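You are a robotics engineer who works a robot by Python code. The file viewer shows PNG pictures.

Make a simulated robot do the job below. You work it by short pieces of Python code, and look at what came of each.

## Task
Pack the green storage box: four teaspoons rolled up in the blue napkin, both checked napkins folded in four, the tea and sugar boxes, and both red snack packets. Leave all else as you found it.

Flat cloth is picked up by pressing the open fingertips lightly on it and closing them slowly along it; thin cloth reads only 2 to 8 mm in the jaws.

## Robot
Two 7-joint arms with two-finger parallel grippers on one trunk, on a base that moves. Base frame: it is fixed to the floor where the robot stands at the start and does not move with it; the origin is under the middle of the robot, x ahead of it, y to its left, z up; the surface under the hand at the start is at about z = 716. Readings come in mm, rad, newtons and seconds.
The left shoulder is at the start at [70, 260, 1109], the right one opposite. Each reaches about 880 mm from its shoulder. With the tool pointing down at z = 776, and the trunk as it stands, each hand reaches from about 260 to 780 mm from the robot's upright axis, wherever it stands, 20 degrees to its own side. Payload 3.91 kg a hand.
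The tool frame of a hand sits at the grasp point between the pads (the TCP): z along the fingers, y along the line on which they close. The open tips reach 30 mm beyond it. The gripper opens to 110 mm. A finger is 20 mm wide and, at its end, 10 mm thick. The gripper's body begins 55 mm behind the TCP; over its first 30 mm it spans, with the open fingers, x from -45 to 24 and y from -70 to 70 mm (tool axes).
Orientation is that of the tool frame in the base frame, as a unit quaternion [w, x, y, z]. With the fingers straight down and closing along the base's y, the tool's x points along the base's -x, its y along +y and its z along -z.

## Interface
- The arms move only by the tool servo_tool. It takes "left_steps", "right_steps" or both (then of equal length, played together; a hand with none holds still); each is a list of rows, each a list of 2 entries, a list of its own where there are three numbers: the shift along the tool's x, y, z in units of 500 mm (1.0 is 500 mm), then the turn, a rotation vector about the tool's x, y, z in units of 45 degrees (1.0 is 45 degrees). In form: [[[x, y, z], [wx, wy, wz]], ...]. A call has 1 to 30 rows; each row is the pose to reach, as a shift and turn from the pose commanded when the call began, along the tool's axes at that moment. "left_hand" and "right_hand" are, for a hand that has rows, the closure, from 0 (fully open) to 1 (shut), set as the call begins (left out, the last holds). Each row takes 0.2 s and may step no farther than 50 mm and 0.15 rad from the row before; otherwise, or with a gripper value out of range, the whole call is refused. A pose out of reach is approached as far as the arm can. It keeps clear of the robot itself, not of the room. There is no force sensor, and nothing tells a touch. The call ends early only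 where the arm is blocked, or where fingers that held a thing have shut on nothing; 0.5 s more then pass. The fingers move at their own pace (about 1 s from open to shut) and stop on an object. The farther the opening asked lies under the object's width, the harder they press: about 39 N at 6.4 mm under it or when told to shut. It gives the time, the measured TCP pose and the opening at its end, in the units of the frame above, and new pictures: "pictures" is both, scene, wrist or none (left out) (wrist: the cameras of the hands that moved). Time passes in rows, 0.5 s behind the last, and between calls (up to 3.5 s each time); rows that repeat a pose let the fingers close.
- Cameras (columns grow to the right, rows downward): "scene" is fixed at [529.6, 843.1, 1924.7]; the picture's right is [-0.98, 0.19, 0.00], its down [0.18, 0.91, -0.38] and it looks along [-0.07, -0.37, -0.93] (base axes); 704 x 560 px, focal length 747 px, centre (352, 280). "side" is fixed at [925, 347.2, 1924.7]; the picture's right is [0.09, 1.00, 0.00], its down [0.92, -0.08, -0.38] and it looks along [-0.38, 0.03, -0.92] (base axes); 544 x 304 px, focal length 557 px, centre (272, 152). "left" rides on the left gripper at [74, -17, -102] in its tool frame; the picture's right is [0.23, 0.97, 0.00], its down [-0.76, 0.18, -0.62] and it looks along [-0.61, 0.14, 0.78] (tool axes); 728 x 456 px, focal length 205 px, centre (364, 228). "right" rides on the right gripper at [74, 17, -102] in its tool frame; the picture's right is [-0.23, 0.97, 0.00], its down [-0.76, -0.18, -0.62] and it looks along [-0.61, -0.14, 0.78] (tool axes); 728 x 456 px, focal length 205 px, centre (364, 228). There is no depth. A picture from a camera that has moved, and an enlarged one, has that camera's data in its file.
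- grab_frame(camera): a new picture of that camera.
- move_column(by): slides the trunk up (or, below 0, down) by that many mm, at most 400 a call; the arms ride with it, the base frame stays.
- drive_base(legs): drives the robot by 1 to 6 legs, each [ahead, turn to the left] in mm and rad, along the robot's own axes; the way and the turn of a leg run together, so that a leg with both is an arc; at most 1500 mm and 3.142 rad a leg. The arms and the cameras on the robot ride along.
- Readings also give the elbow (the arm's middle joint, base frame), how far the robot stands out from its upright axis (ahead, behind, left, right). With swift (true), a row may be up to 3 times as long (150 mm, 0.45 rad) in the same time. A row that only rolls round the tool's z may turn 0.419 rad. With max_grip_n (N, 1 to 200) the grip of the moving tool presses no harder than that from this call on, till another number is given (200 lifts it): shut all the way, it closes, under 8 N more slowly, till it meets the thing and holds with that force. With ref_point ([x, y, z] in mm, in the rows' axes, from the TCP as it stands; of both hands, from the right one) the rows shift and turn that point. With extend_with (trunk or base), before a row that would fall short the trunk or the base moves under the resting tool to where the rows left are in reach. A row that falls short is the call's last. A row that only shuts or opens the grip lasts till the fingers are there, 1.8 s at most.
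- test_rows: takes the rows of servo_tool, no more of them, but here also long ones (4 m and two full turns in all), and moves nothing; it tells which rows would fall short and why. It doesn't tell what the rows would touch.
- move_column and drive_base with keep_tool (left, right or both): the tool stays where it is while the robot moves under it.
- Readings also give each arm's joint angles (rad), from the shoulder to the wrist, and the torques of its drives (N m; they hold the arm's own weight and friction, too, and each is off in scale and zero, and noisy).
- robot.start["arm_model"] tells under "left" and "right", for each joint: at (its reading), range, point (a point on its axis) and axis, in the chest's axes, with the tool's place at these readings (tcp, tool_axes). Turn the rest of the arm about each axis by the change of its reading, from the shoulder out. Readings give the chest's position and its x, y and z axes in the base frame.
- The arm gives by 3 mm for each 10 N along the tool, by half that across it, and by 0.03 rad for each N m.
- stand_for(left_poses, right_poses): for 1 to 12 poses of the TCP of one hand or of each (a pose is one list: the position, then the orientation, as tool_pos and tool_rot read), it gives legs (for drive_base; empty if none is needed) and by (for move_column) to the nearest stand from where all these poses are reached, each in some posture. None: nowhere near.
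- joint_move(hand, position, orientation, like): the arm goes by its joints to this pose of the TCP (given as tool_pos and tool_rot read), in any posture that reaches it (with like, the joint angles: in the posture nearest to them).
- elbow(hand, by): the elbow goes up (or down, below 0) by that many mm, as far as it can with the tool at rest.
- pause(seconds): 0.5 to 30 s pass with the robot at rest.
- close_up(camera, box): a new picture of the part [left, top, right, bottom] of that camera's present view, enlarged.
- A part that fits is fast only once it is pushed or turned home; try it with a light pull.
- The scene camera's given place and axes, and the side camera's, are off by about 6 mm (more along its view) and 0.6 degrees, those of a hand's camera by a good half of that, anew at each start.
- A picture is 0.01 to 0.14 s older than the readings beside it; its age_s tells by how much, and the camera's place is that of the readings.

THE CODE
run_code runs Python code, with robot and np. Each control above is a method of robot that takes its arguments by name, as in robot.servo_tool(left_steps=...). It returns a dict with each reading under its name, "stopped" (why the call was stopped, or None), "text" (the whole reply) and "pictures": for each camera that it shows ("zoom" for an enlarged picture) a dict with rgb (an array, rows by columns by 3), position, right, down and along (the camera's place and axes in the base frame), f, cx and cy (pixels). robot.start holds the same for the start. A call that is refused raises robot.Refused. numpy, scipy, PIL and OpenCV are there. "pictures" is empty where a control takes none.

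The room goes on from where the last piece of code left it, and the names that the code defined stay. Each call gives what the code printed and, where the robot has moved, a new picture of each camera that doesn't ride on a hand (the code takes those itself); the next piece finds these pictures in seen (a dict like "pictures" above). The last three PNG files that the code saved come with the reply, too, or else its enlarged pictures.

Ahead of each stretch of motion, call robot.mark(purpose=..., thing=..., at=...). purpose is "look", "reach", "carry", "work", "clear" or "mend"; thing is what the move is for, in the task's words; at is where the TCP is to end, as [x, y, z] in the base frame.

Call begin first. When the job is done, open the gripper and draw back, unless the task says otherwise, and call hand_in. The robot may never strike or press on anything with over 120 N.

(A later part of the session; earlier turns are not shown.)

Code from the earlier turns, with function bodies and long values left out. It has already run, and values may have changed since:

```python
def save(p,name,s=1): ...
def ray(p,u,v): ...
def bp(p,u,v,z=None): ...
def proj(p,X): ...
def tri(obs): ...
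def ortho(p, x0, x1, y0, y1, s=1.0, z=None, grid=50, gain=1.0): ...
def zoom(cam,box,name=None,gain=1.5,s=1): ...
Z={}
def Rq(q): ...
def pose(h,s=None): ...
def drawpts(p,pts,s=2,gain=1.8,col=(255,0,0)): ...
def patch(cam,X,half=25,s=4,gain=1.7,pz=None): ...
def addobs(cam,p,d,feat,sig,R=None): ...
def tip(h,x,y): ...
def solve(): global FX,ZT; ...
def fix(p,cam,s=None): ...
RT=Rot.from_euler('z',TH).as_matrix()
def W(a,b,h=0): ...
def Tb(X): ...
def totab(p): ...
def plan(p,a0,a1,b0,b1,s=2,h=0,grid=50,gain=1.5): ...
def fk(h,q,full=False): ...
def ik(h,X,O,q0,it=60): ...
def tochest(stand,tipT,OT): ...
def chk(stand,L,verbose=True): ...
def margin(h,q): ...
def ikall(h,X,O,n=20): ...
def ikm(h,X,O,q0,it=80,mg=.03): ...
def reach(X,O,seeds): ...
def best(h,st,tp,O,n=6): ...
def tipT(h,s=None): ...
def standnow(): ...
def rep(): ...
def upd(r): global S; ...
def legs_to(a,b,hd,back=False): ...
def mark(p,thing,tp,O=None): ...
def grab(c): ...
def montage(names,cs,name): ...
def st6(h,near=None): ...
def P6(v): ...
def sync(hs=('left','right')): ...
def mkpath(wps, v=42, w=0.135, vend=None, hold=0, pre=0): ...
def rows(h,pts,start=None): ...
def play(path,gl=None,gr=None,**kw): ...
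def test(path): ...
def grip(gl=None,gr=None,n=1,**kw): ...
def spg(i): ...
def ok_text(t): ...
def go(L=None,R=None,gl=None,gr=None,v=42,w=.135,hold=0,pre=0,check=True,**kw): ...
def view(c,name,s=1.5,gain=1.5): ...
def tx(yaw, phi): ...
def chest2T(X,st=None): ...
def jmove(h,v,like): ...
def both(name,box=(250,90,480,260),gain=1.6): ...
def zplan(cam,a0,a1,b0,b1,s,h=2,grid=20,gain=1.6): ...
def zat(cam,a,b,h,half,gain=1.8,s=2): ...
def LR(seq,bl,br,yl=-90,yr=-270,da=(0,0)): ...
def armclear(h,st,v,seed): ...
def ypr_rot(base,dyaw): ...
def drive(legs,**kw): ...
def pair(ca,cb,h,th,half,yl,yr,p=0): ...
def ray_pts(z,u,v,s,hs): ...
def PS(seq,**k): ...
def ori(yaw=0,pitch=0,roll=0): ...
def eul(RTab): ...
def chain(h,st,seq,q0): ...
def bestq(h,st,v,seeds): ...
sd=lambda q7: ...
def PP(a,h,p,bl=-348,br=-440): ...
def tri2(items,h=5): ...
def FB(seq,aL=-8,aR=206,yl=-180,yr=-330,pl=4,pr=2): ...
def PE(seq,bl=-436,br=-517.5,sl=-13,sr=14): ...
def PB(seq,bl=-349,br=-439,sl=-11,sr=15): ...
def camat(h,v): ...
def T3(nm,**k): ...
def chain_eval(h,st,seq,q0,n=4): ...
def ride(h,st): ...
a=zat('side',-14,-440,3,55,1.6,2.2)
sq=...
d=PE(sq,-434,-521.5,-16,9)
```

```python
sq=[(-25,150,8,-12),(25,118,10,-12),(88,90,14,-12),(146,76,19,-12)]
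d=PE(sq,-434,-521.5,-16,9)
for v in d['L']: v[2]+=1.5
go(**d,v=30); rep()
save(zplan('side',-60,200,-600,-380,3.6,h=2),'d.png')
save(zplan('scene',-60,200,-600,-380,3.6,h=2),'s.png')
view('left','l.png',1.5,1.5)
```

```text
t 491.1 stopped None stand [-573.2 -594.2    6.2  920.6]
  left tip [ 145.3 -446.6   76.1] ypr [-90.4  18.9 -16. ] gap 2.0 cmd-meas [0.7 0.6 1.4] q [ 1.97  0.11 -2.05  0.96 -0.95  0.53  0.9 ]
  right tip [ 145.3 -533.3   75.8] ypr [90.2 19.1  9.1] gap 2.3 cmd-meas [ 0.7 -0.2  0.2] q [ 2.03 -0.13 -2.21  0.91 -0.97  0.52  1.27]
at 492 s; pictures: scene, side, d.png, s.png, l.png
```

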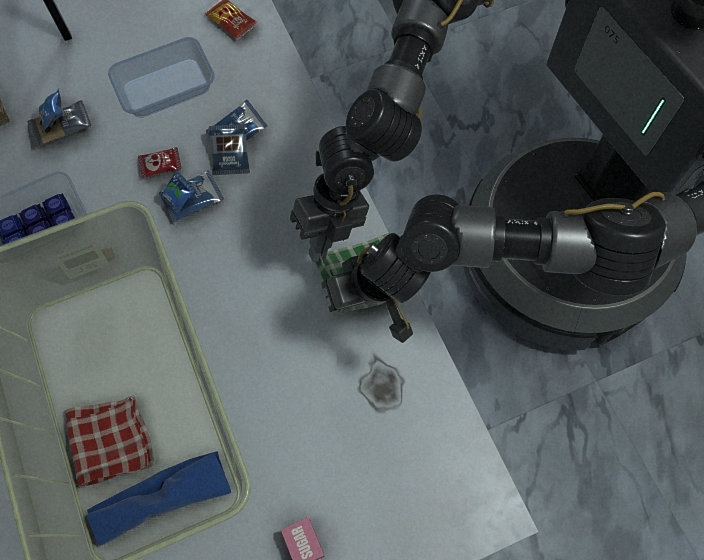

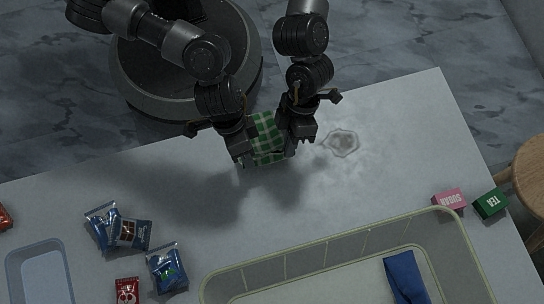

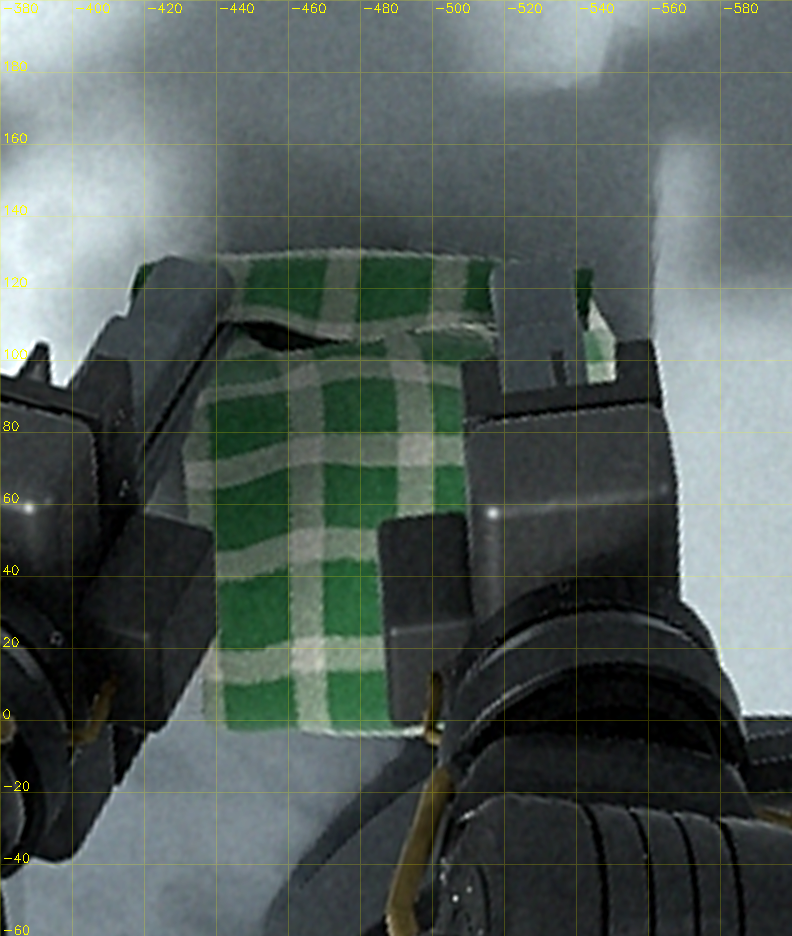

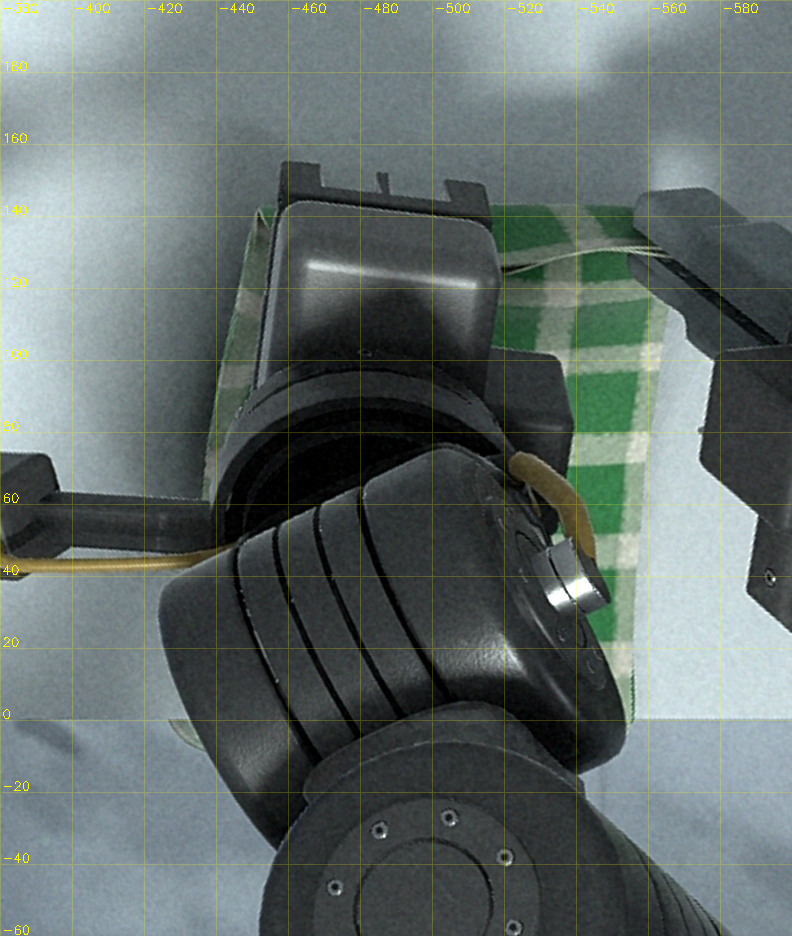

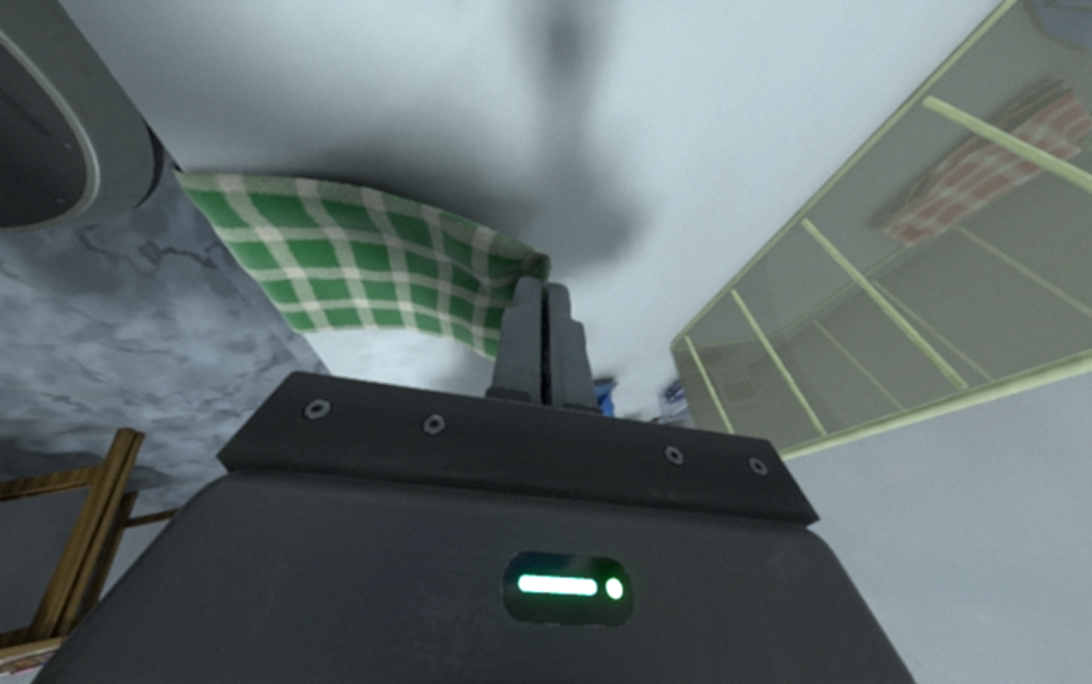

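```python
a=zat('left',75,-445,20,120,1.8,1.6); zl=Z['left']; save(a,'l.png')
a=zat('right',75,-545,20,120,1.6,1.6); zr=Z['right']; save(a,'r.png')
a=zat('scene',0,-490,-10,90,1.6,1.7); zs=Z['scene']; save(a,'s.png')
```

```text
at 492 s; pictures: l.png, r.png, s.png
```

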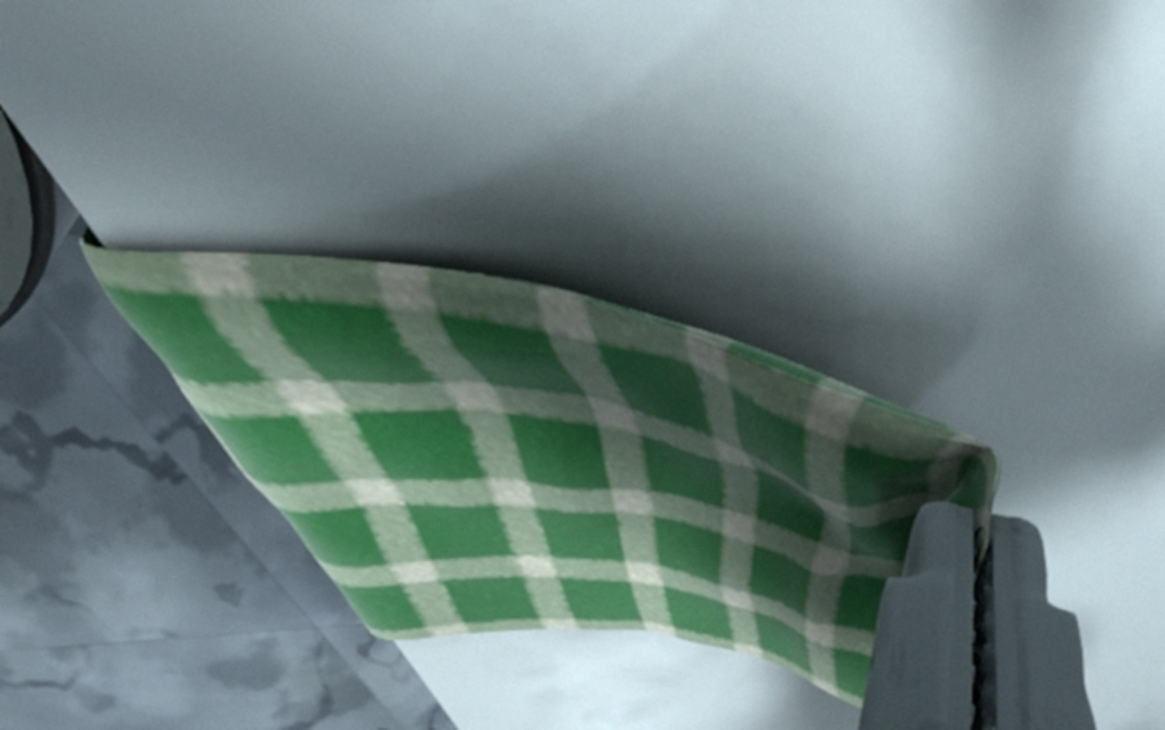

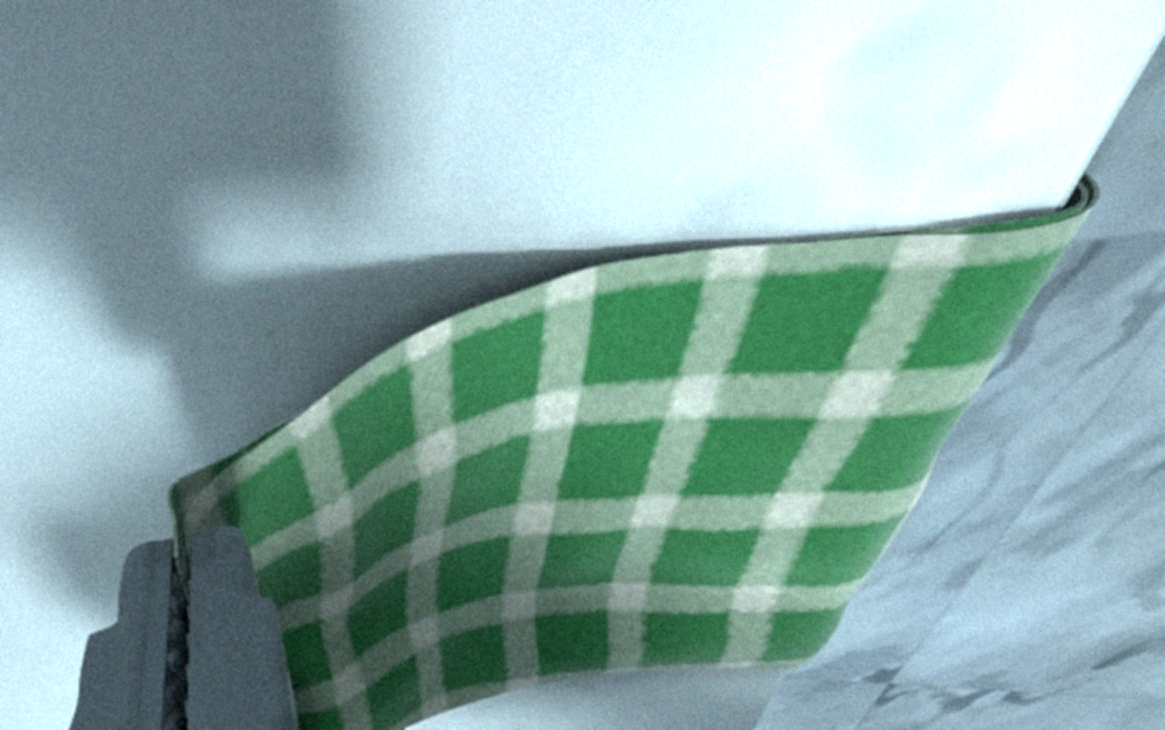

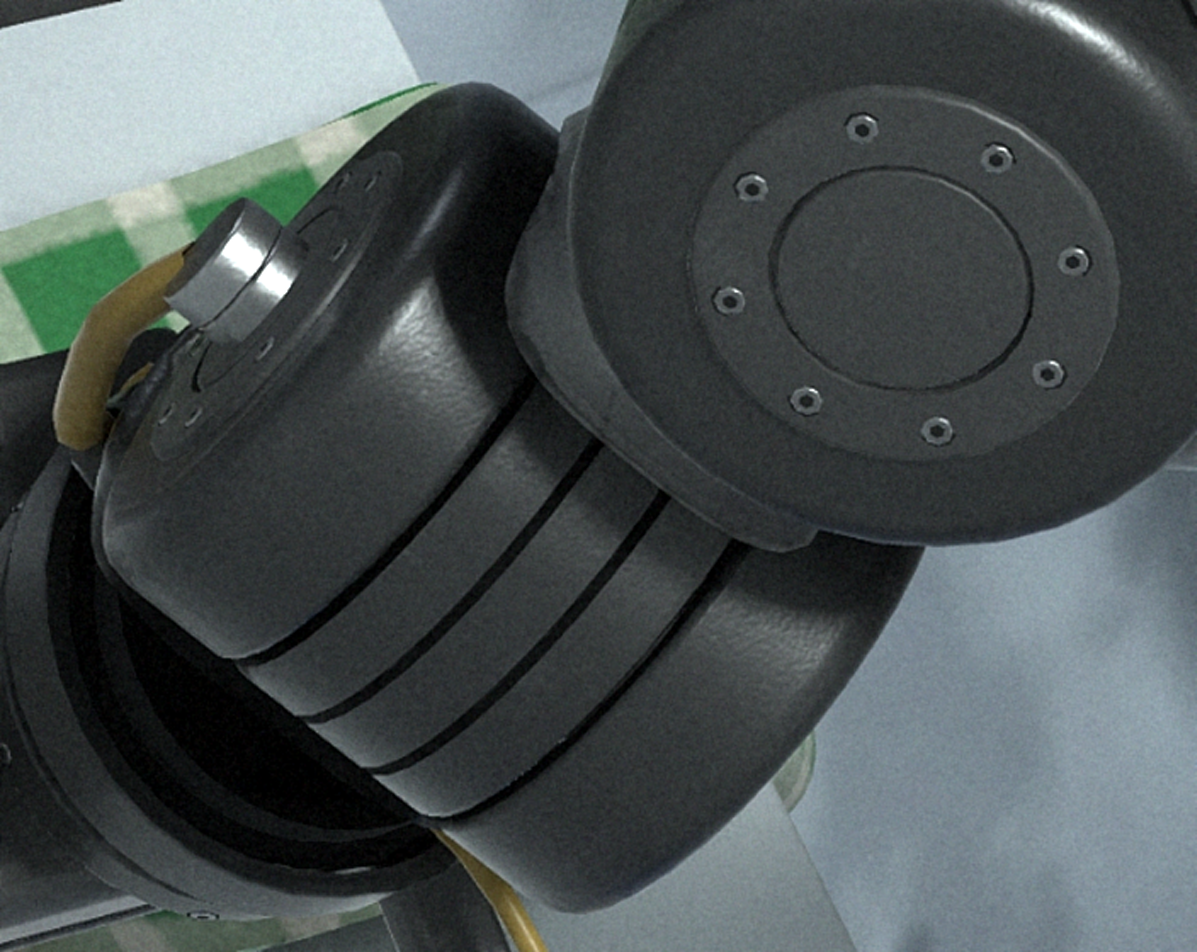

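```python
d=PE([(168,86,22,-12)],-434,-521.5,-16,9); d['L'][0][2]+=1.5
go(**d,v=12); rep()
save(zplan('side',-60,200,-600,-380,3.6,h=3),'d.png')
a=zat('left',75,-445,20,130,1.8,1.6); zl=Z['left']; save(a,'l.png')
a=zat('right',75,-545,20,130,1.6,1.6); zr=Z['right']; save(a,'r.png')
```

```text
t 492.8 stopped None stand [-573.  -594.2    6.2  920.6]
  left tip [ 167.1 -446.5   86.7] ypr [-90.2  21.6 -16.2] gap 2.0 cmd-meas [0.7 0.5 0.7] q [ 1.96  0.07 -2.08  0.86 -0.92  0.56  0.86]
  right tip [ 167.3 -533.5   85.5] ypr [90.3 21.7  9. ] gap 2.3 cmd-meas [0.5 0.1 0.5] q [ 2.02 -0.16 -2.25  0.8  -0.95  0.56  1.23]
at 493 s; pictures: scene, side, d.png, l.png, r.png
```

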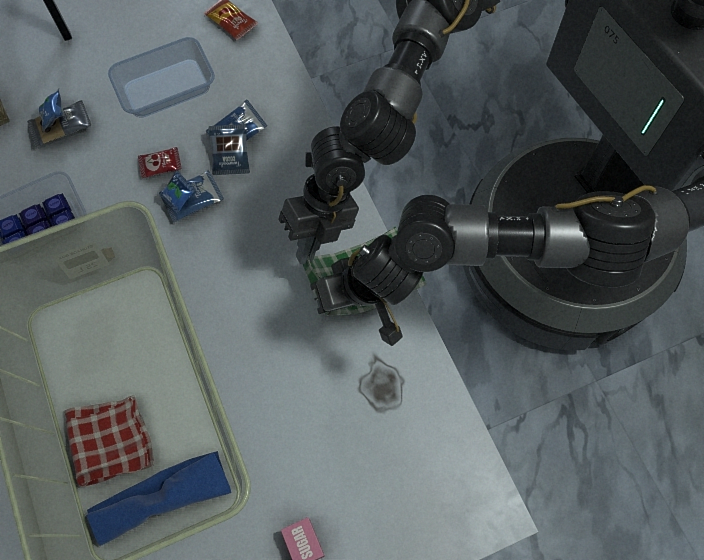

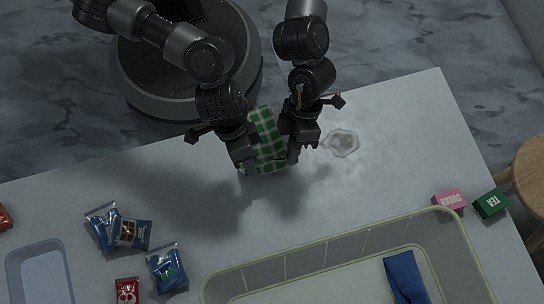

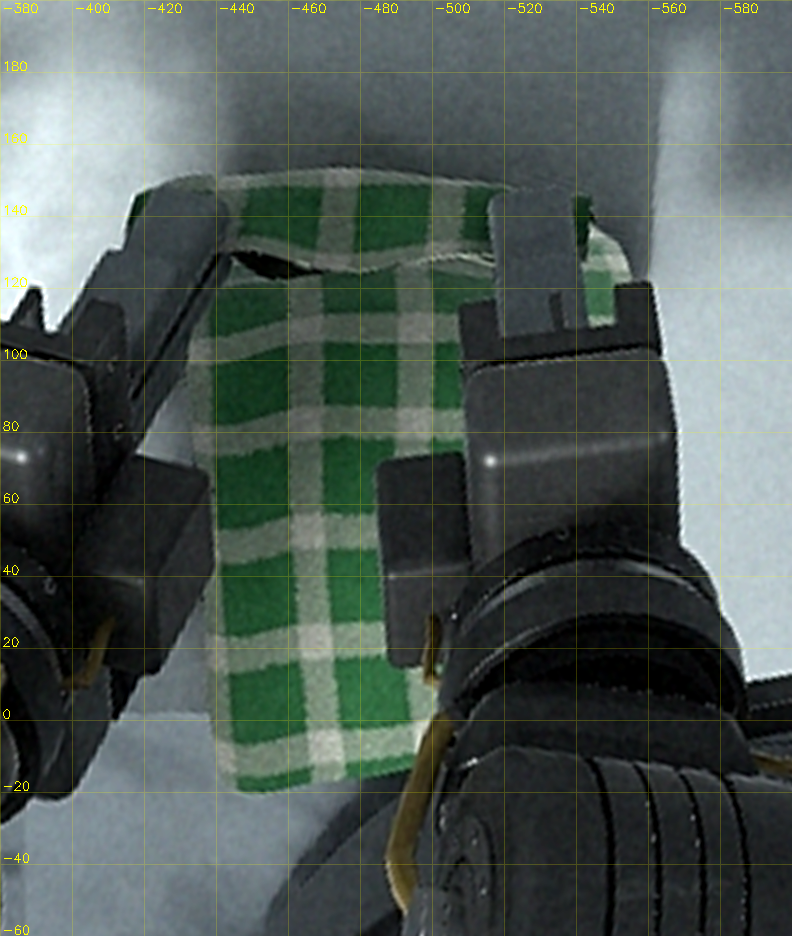

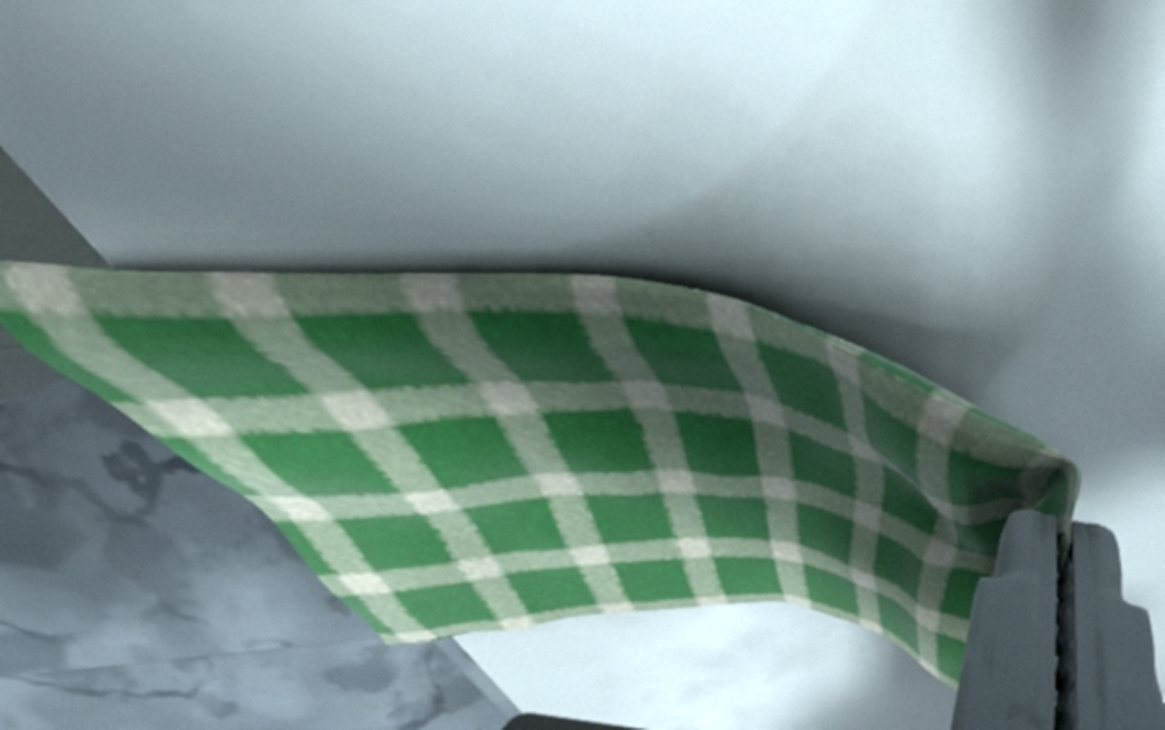

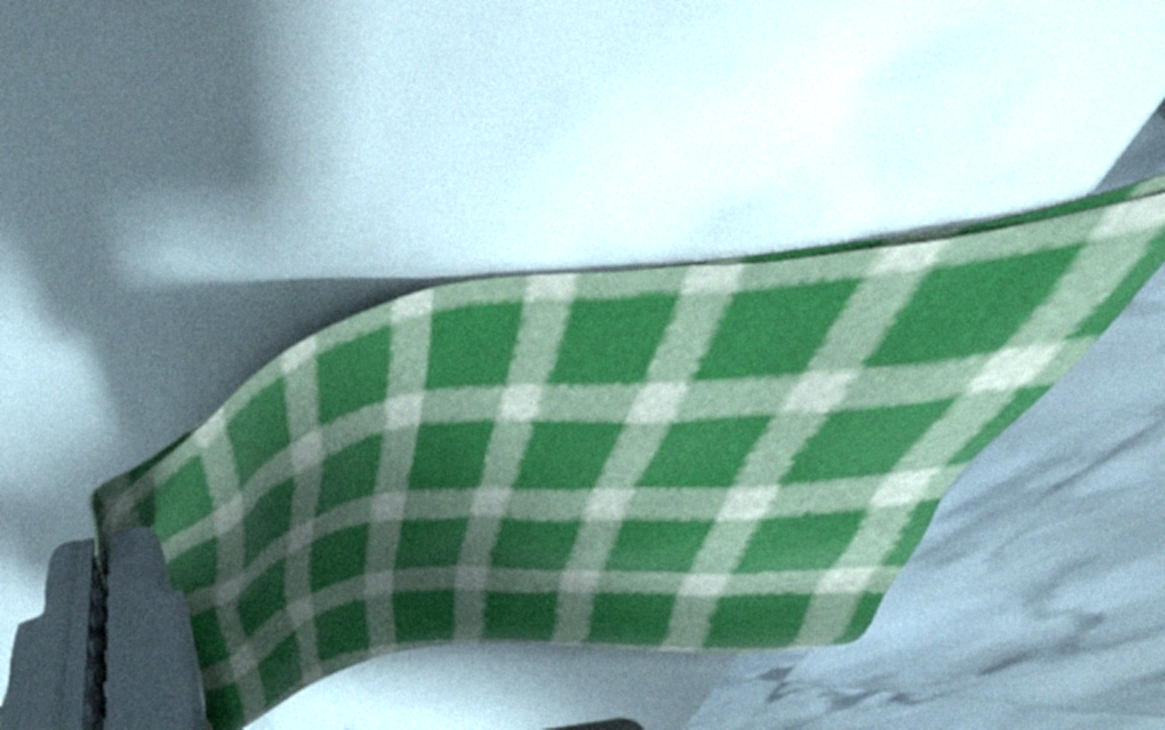

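```python
save(zplan('left',-50,130,-590,-410,4,h=3),'l.png'); save(zplan('right',-50,130,-590,-410,4,h=3),'r.png'); save(zplan('scene',-50,130,-590,-410,4,h=3),'s.png')
```

```text
at 493 s; pictures: l.png, r.png, s.png
```

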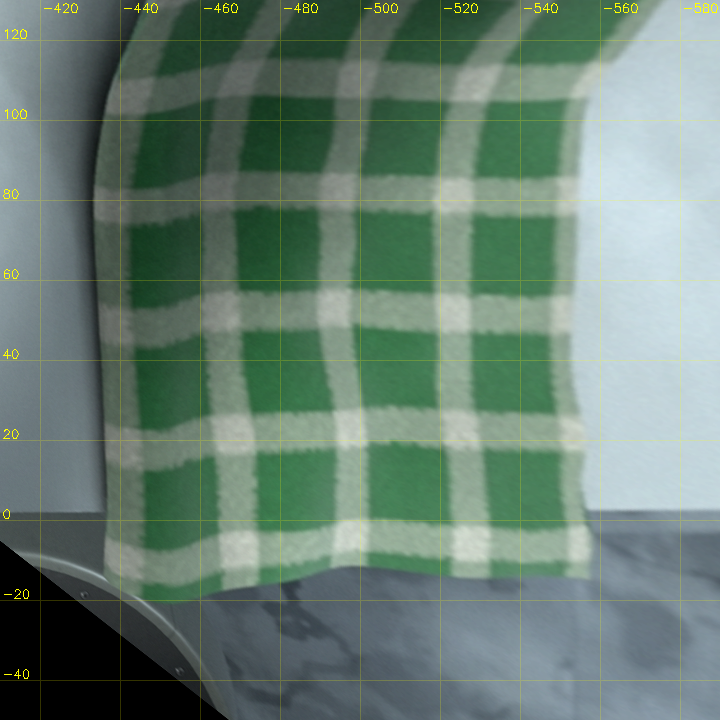

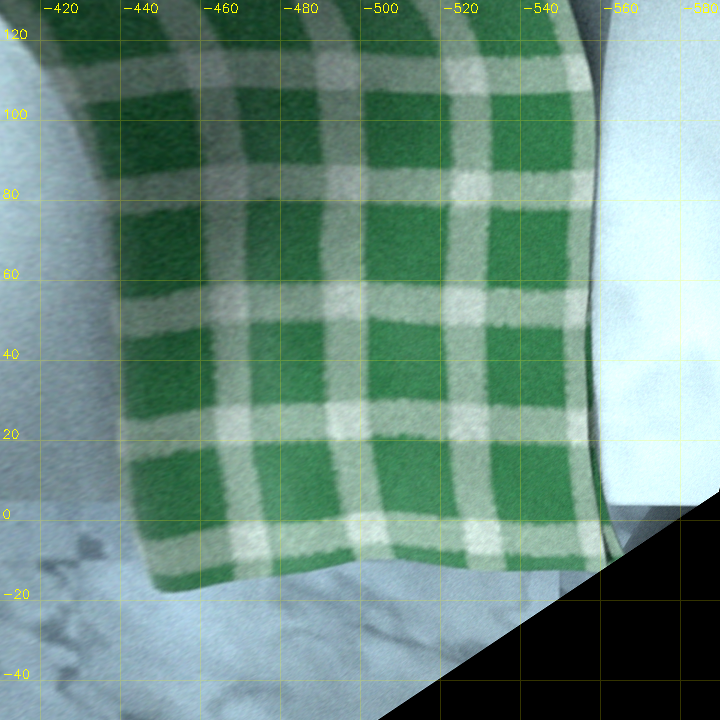

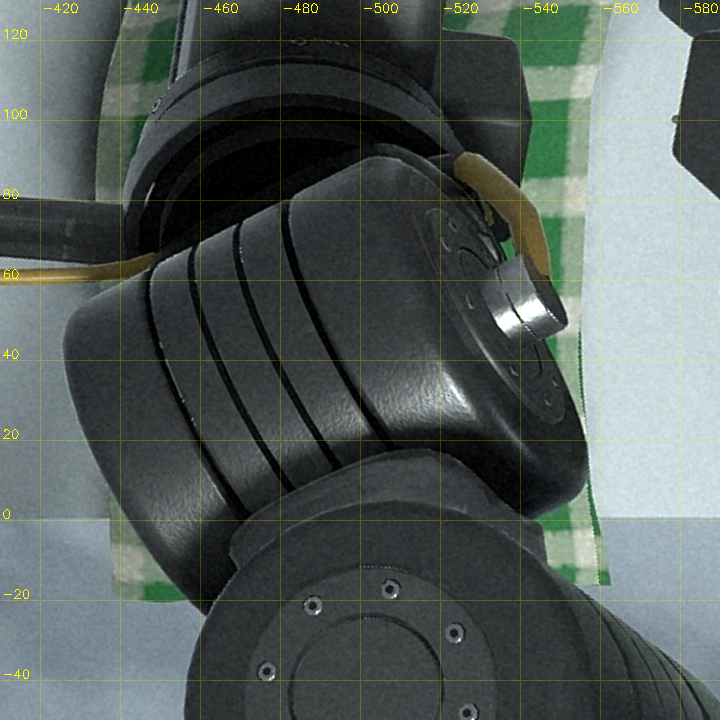

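```python
sq=[(122,104,26,-14),(70,88,38,-16),(26,52,52,-18),(-3,15,60,-18.5)]
d=PE(sq,-434,-521.5,-16,9)
for v,da,dh in zip(d['L'],(0,-1,-3,-5),(1.5,1.5,1,1)): v[0]+=da; v[2]+=dh
d['L'][-1][5]=-15; d['R'][-1][5]=11
mark('work','green checked napkin',(-5,-496,15),ori(-90,60,0))
go(**d,v=[32,32,28,18]); rep()
save(zplan('scene',-50,170,-600,-390,4,h=5),'s.png')
a=zat('left',20,-445,8,75,1.8,1.6); zl=Z['left']; save(a,'l.png')
a=zat('right',20,-550,8,75,1.6,1.6); zr=Z['right']; save(a,'r.png')
```

```text
t 495.4 stopped None stand [-573.1 -594.3    6.2  921.1]
  left tip [  -8.9 -453.    15.4] ypr [-90.2  59.9 -15.2] gap 2.0 cmd-meas [0.9 0.4 0.6] q [ 1.84  0.46 -2.03  2.26 -0.74 -1.03  1.23]
  right tip [  -3.4 -539.3   14.6] ypr [90.1 60.  11. ] gap 2.3 cmd-meas [ 0.4 -0.7  0.4] q [ 2.07 -0.26 -2.22  2.07 -1.33 -0.78  2.44]
at 495 s; pictures: scene, side, s.png, l.png, r.png
```

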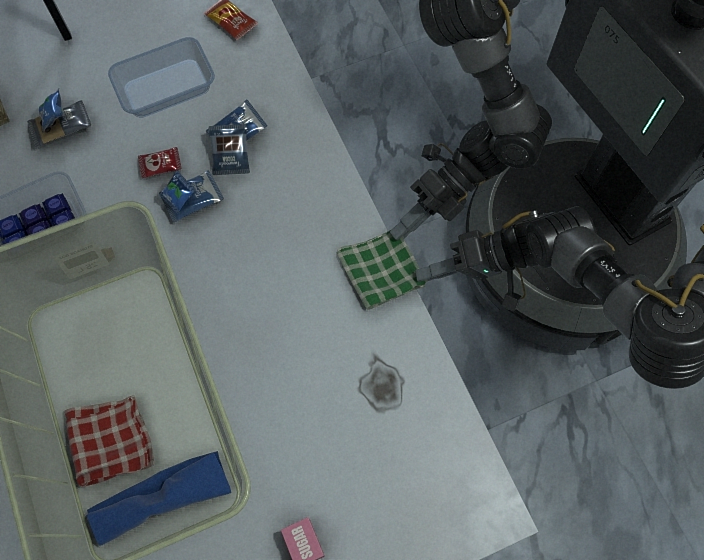

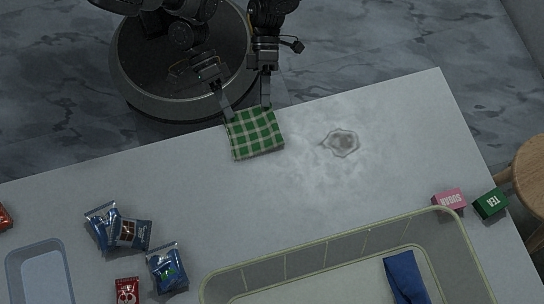

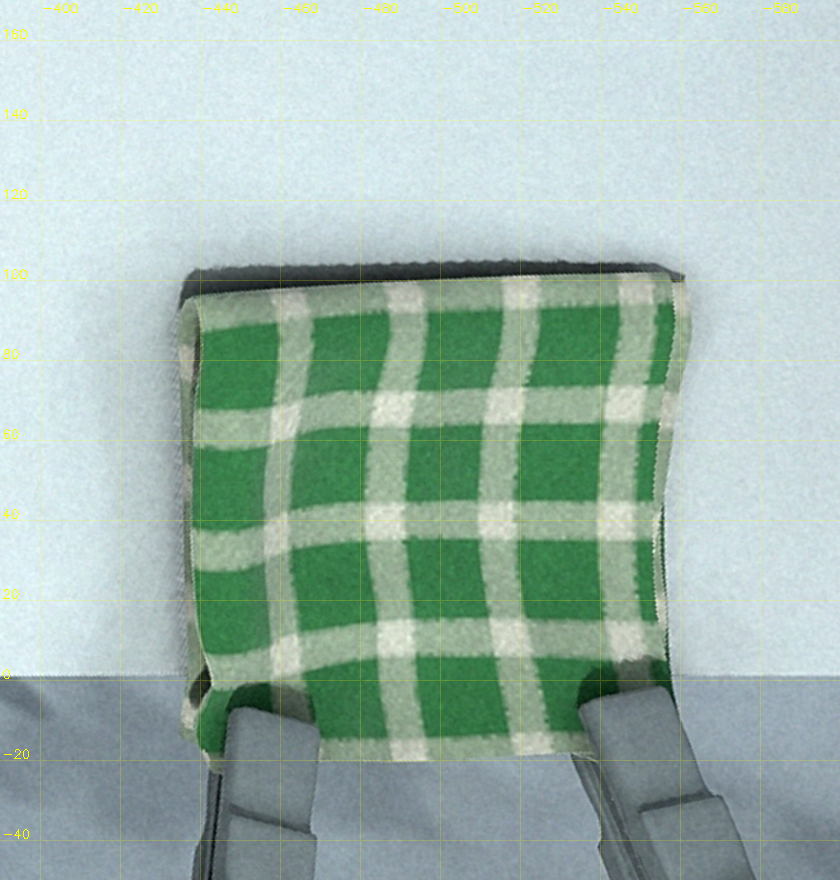

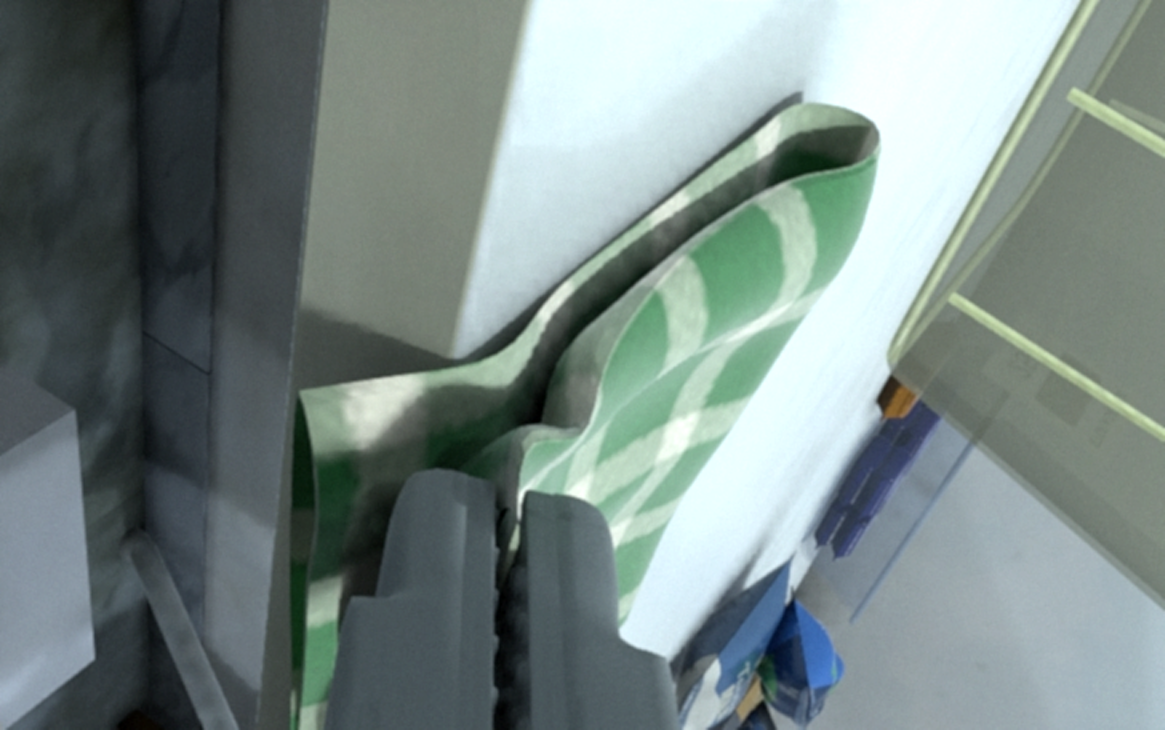

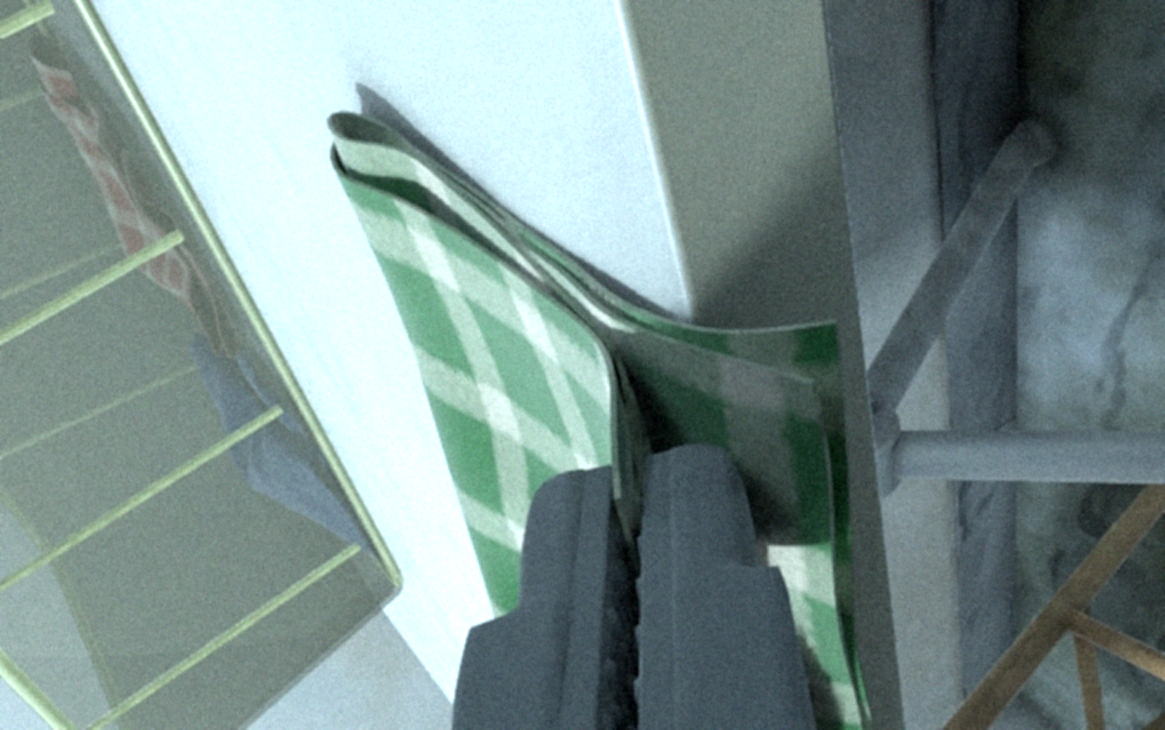

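```python
def atb(p,u,v,b):
    o=Tb(p['position']); d=RT.T@ray(p,u,v); return (o+d*(b-o[1])/d[1]).round(1)
print('R corner',[atb(zr,835/1.6,322/1.6,b) for b in(-560,-563,-566)])
print('R inner',[atb(zr,812/1.6,380/1.6,b) for b in(-554,-557,-560)])
print('R table edge',[atb(zr,692/1.6,318/1.6,b) for b in(-556,-558,-560,-562)])
print('L end',[atb(zl,301/1.6,390/1.6,b) for b in(-436,-439,-442)])
print('L table edge',[atb(zl,455/1.6,358/1.6,b) for b in(-434,-436,-438,-440)])
a=zat('scene',-10,-500,-5,85,1.6,1.7); zs=Z['scene']; save(a,'s.png')
a=zat('side',-10,-500,-5,100,1.6,2.2); zd=Z['side']; save(a,'d.png')
```

```text
R corner [array([ -10.7, -560. ,  -10.1]), array([ -14.5, -563. ,   -7.5]), array([ -18.4, -566. ,   -4.9])]
R inner [array([  -9.8, -554. ,   -6.6]), array([ -13.5, -557. ,   -4.3]), array([ -17.1, -560. ,   -2. ])]
R table edge [array([   9.3, -556. ,   -3.2]), array([   6.3, -558. ,   -1.7]), array([ 3.4e+00, -5.6e+02, -3.0e-01]), array([ 4.00e-01, -5.62e+02,  1.20e+00])]
L end [array([ -19.3, -436. ,   -7.7]), array([ -16.4, -439. ,   -9.8]), array([ -13.4, -442. ,  -11.8])]
L table edge [array([  -4.3, -434. ,    1.7]), array([  -1.9, -436. ,    0.5]), array([ 4.00e-01, -4.38e+02, -7.00e-01]), array([   2.8, -440. ,   -1.9])]
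at 495 s; pictures: s.png, d.png
```

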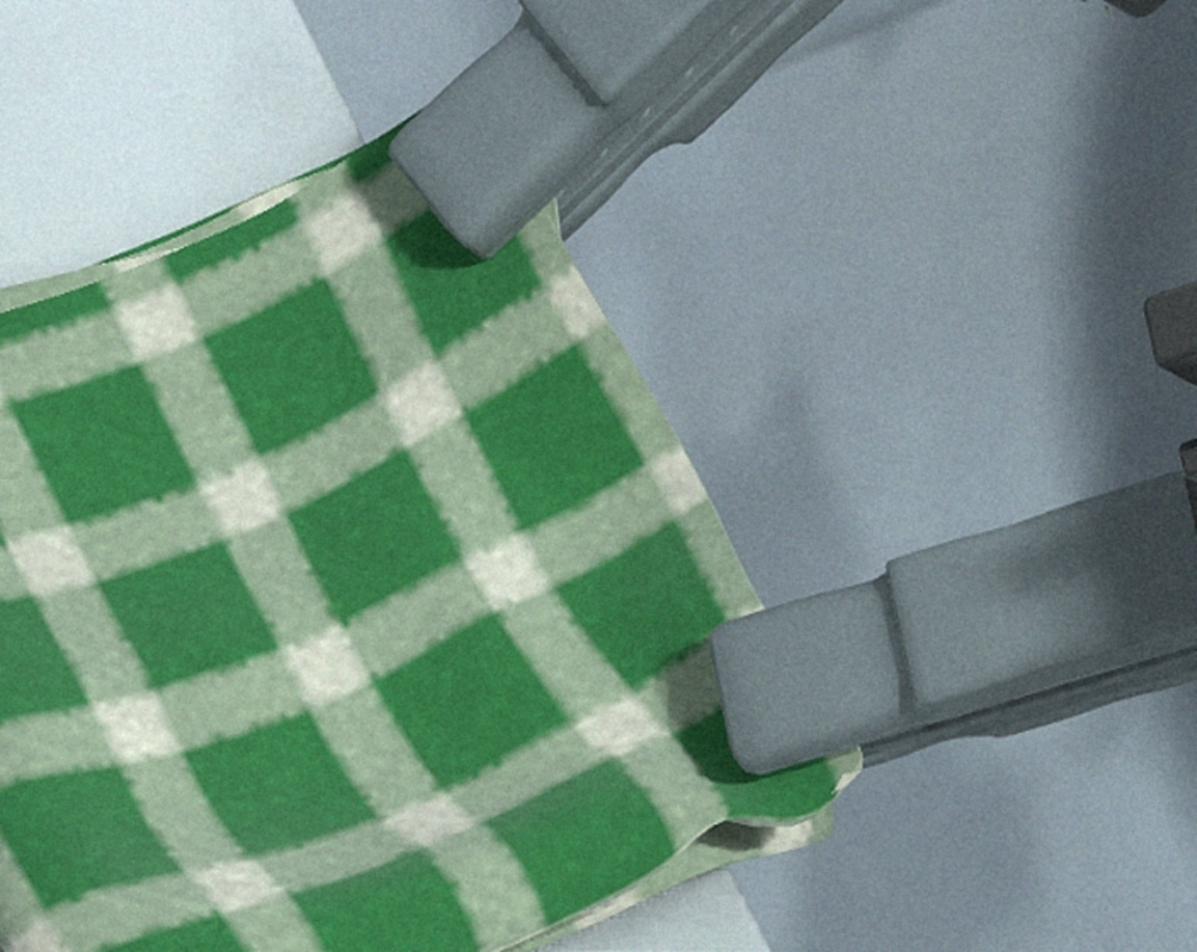

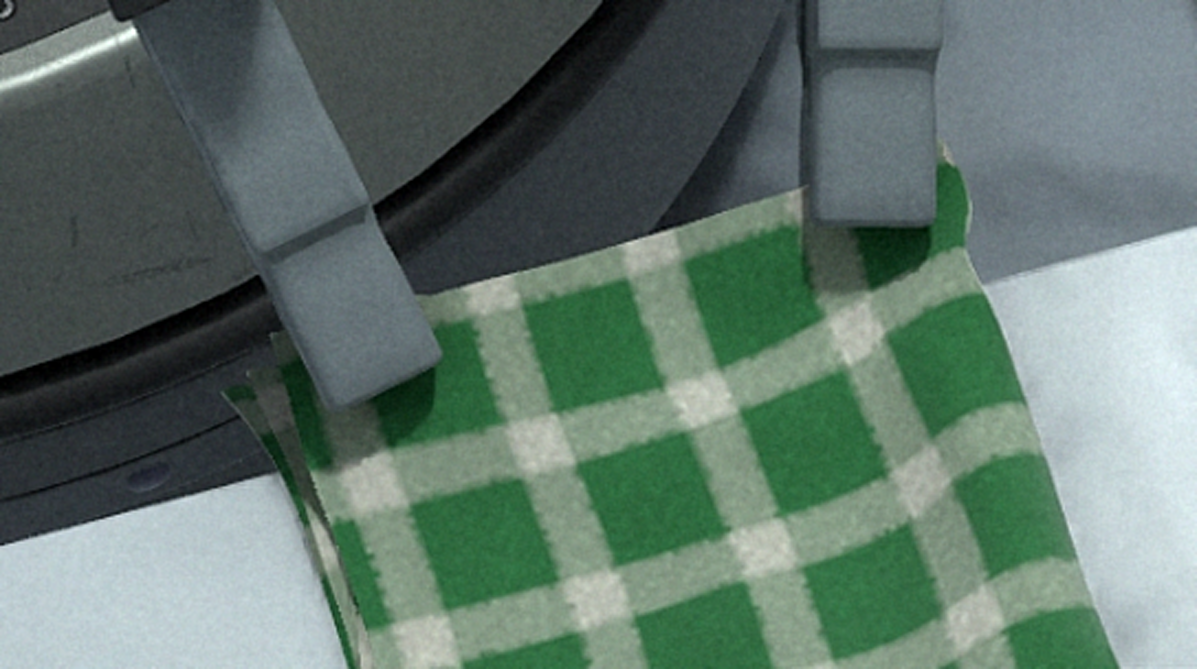

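```python
mark('reach','green checked napkin',(-6,-454,6),ori(-90,61,-14))
grip(gl=12,max_grip_n=200)
go(L=[[-22,-449,19,-90,60,-15],[-40,-445,20,-90,60,-14]],v=14)
go(L=[[-38,-446,9,-90,61,-14],[-20,-449,2,-90,61,-14]],gl=54,v=14); rep()
a=zat('left',-10,-450,2,50,1.8,1.6); zl=Z['left']; save(a,'l.png')
a=zat('scene',-10,-470,0,60,1.6,1.7); zs=Z['scene']; save(a,'s.png')
```

```text
t 498.4 stopped None stand [-573.1 -594.2    6.2  921.1]
  left tip [ -20.6 -449.1    0.9] ypr [-89.9  60.9 -14.3] gap 54.2 cmd-meas [ 0.6 -0.   1.1] q [ 1.79  0.45 -2.03  2.29 -0.78 -1.13  1.28]
  right tip [  -3.2 -539.3   14.5] ypr [90.1 60.  11. ] gap 2.3 cmd-meas [ 0.2 -0.7  0.5] q [ 2.07 -0.26 -2.22  2.07 -1.33 -0.78  2.44]
at 498 s; pictures: scene, side, l.png, s.png
```

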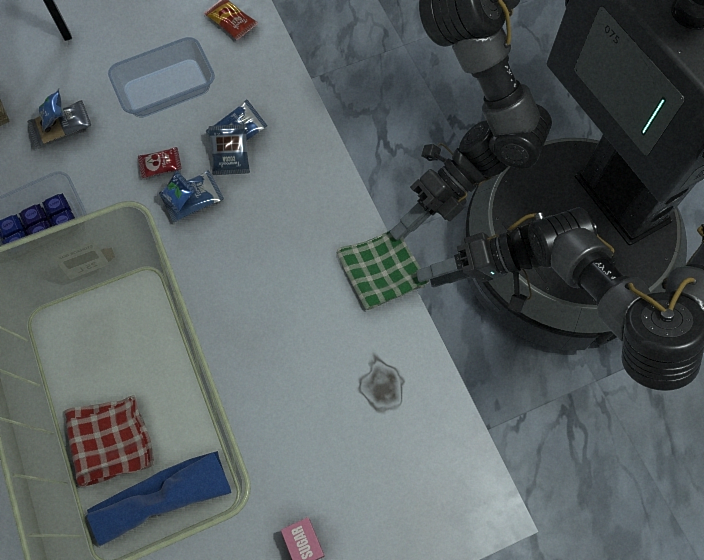

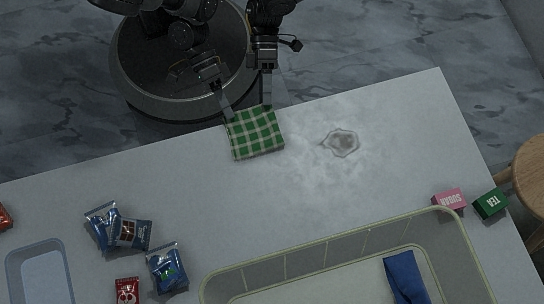

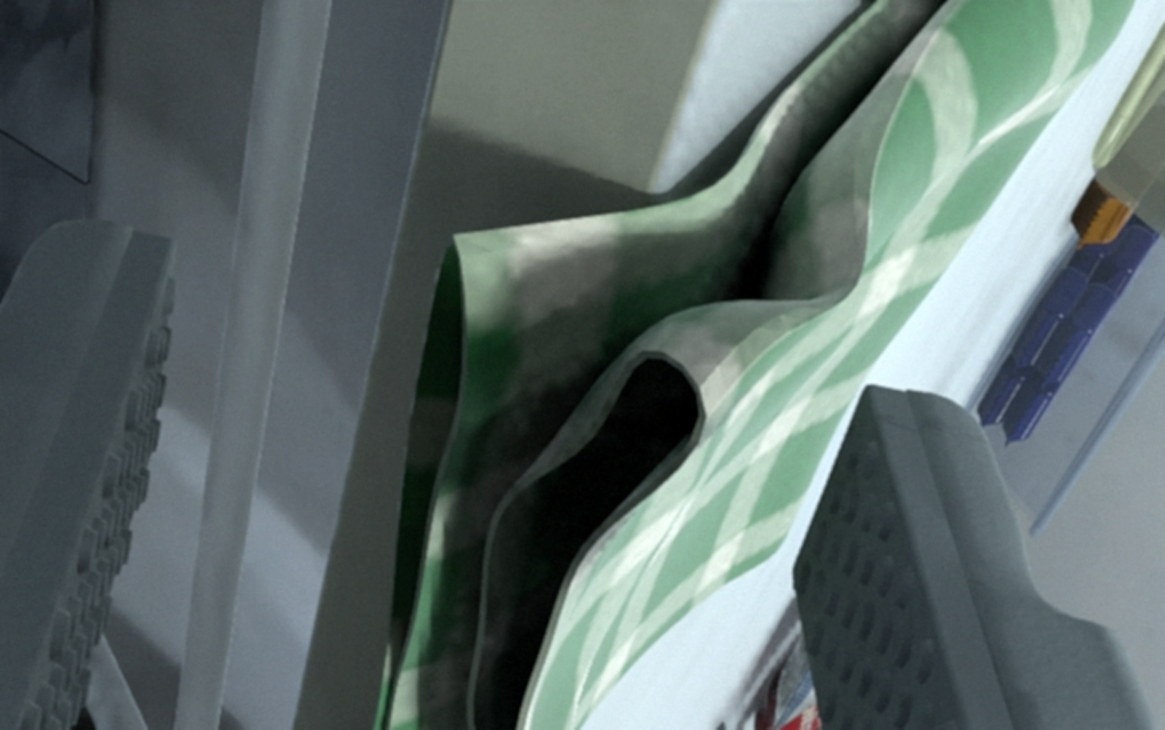

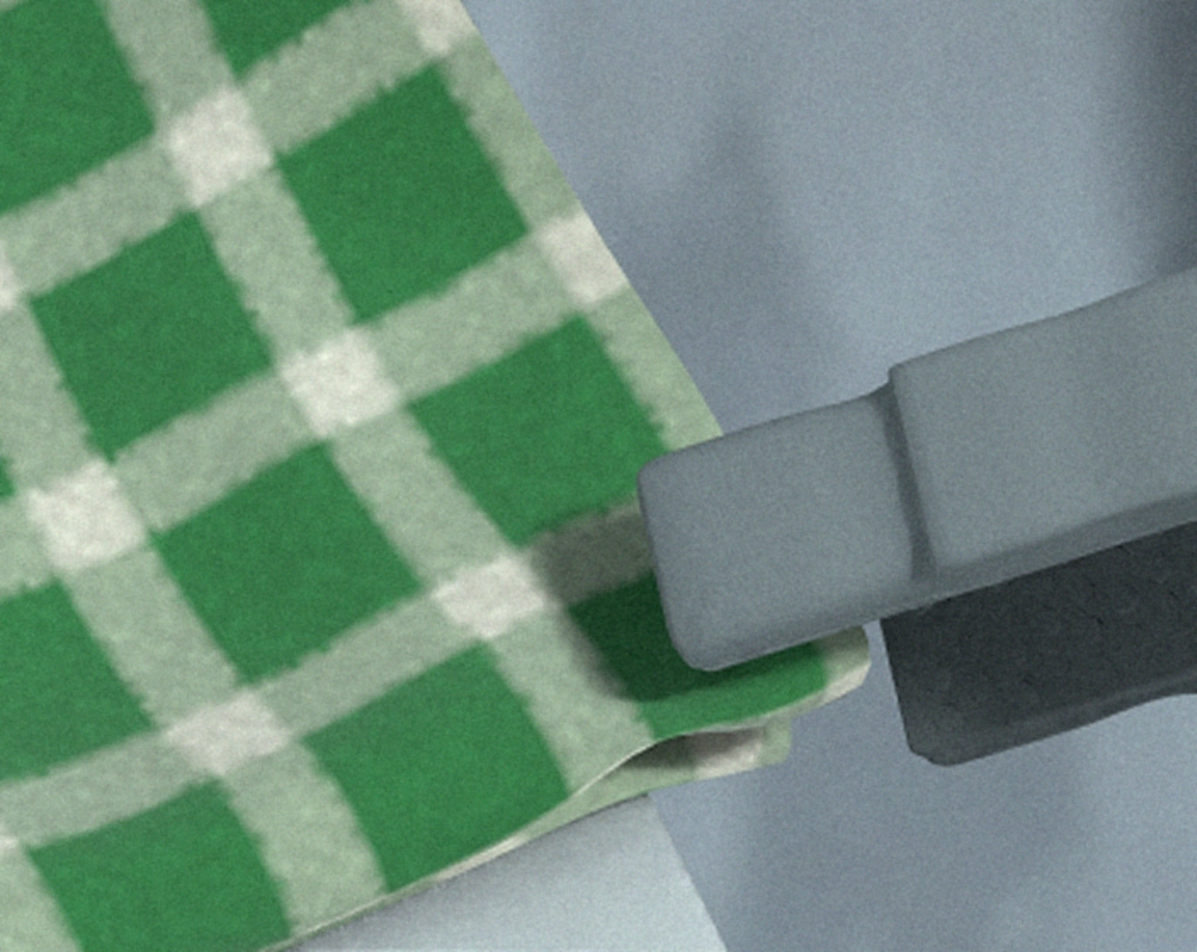

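```python
T3('top white',s=(490,598),l=(880,290)); T3('bot end',s=(790,758),l=(455,236)); T3('top end',s=(866,680),l=(700,400))
go(L=[[-2,-452,3,-90,61,-14],[7.5,-453,4,-90,61,-14],[5.5,-453,13,-90,61,-14]],v=13)
save(zat('left',-10,-450,2,45,1.8,1.6),'l0.png')
go(L=[[-6,-453,7,-90,61,-14]],v=8,gl=14)
save(zat('left',-10,-450,2,45,1.8,1.6),'l.png'); rep()
```

```text
top white [  13.3 -451.5   19.9] [5.8 5.8]
bot end [ -17.  -439.    -9.8] [0.5 0.5]
top end [ -21.5 -435.8   14.8] [0.1 0.1]
t 500.5 stopped None stand [-573.  -594.2    6.2  920.2]
  left tip [  -6.9 -453.5    6.2] ypr [-90.1  61.2 -14. ] gap 13.0 cmd-meas [0.9 0.6 0.9] q [ 1.8   0.44 -2.01  2.25 -0.76 -1.09  1.23]
  right tip [  -3.2 -539.3   14.4] ypr [90.1 60.  11. ] gap 2.3 cmd-meas [ 0.2 -0.7  0.6] q [ 2.07 -0.26 -2.22  2.07 -1.33 -0.78  2.44]
at 501 s; pictures: scene, side, l0.png, l.png
```

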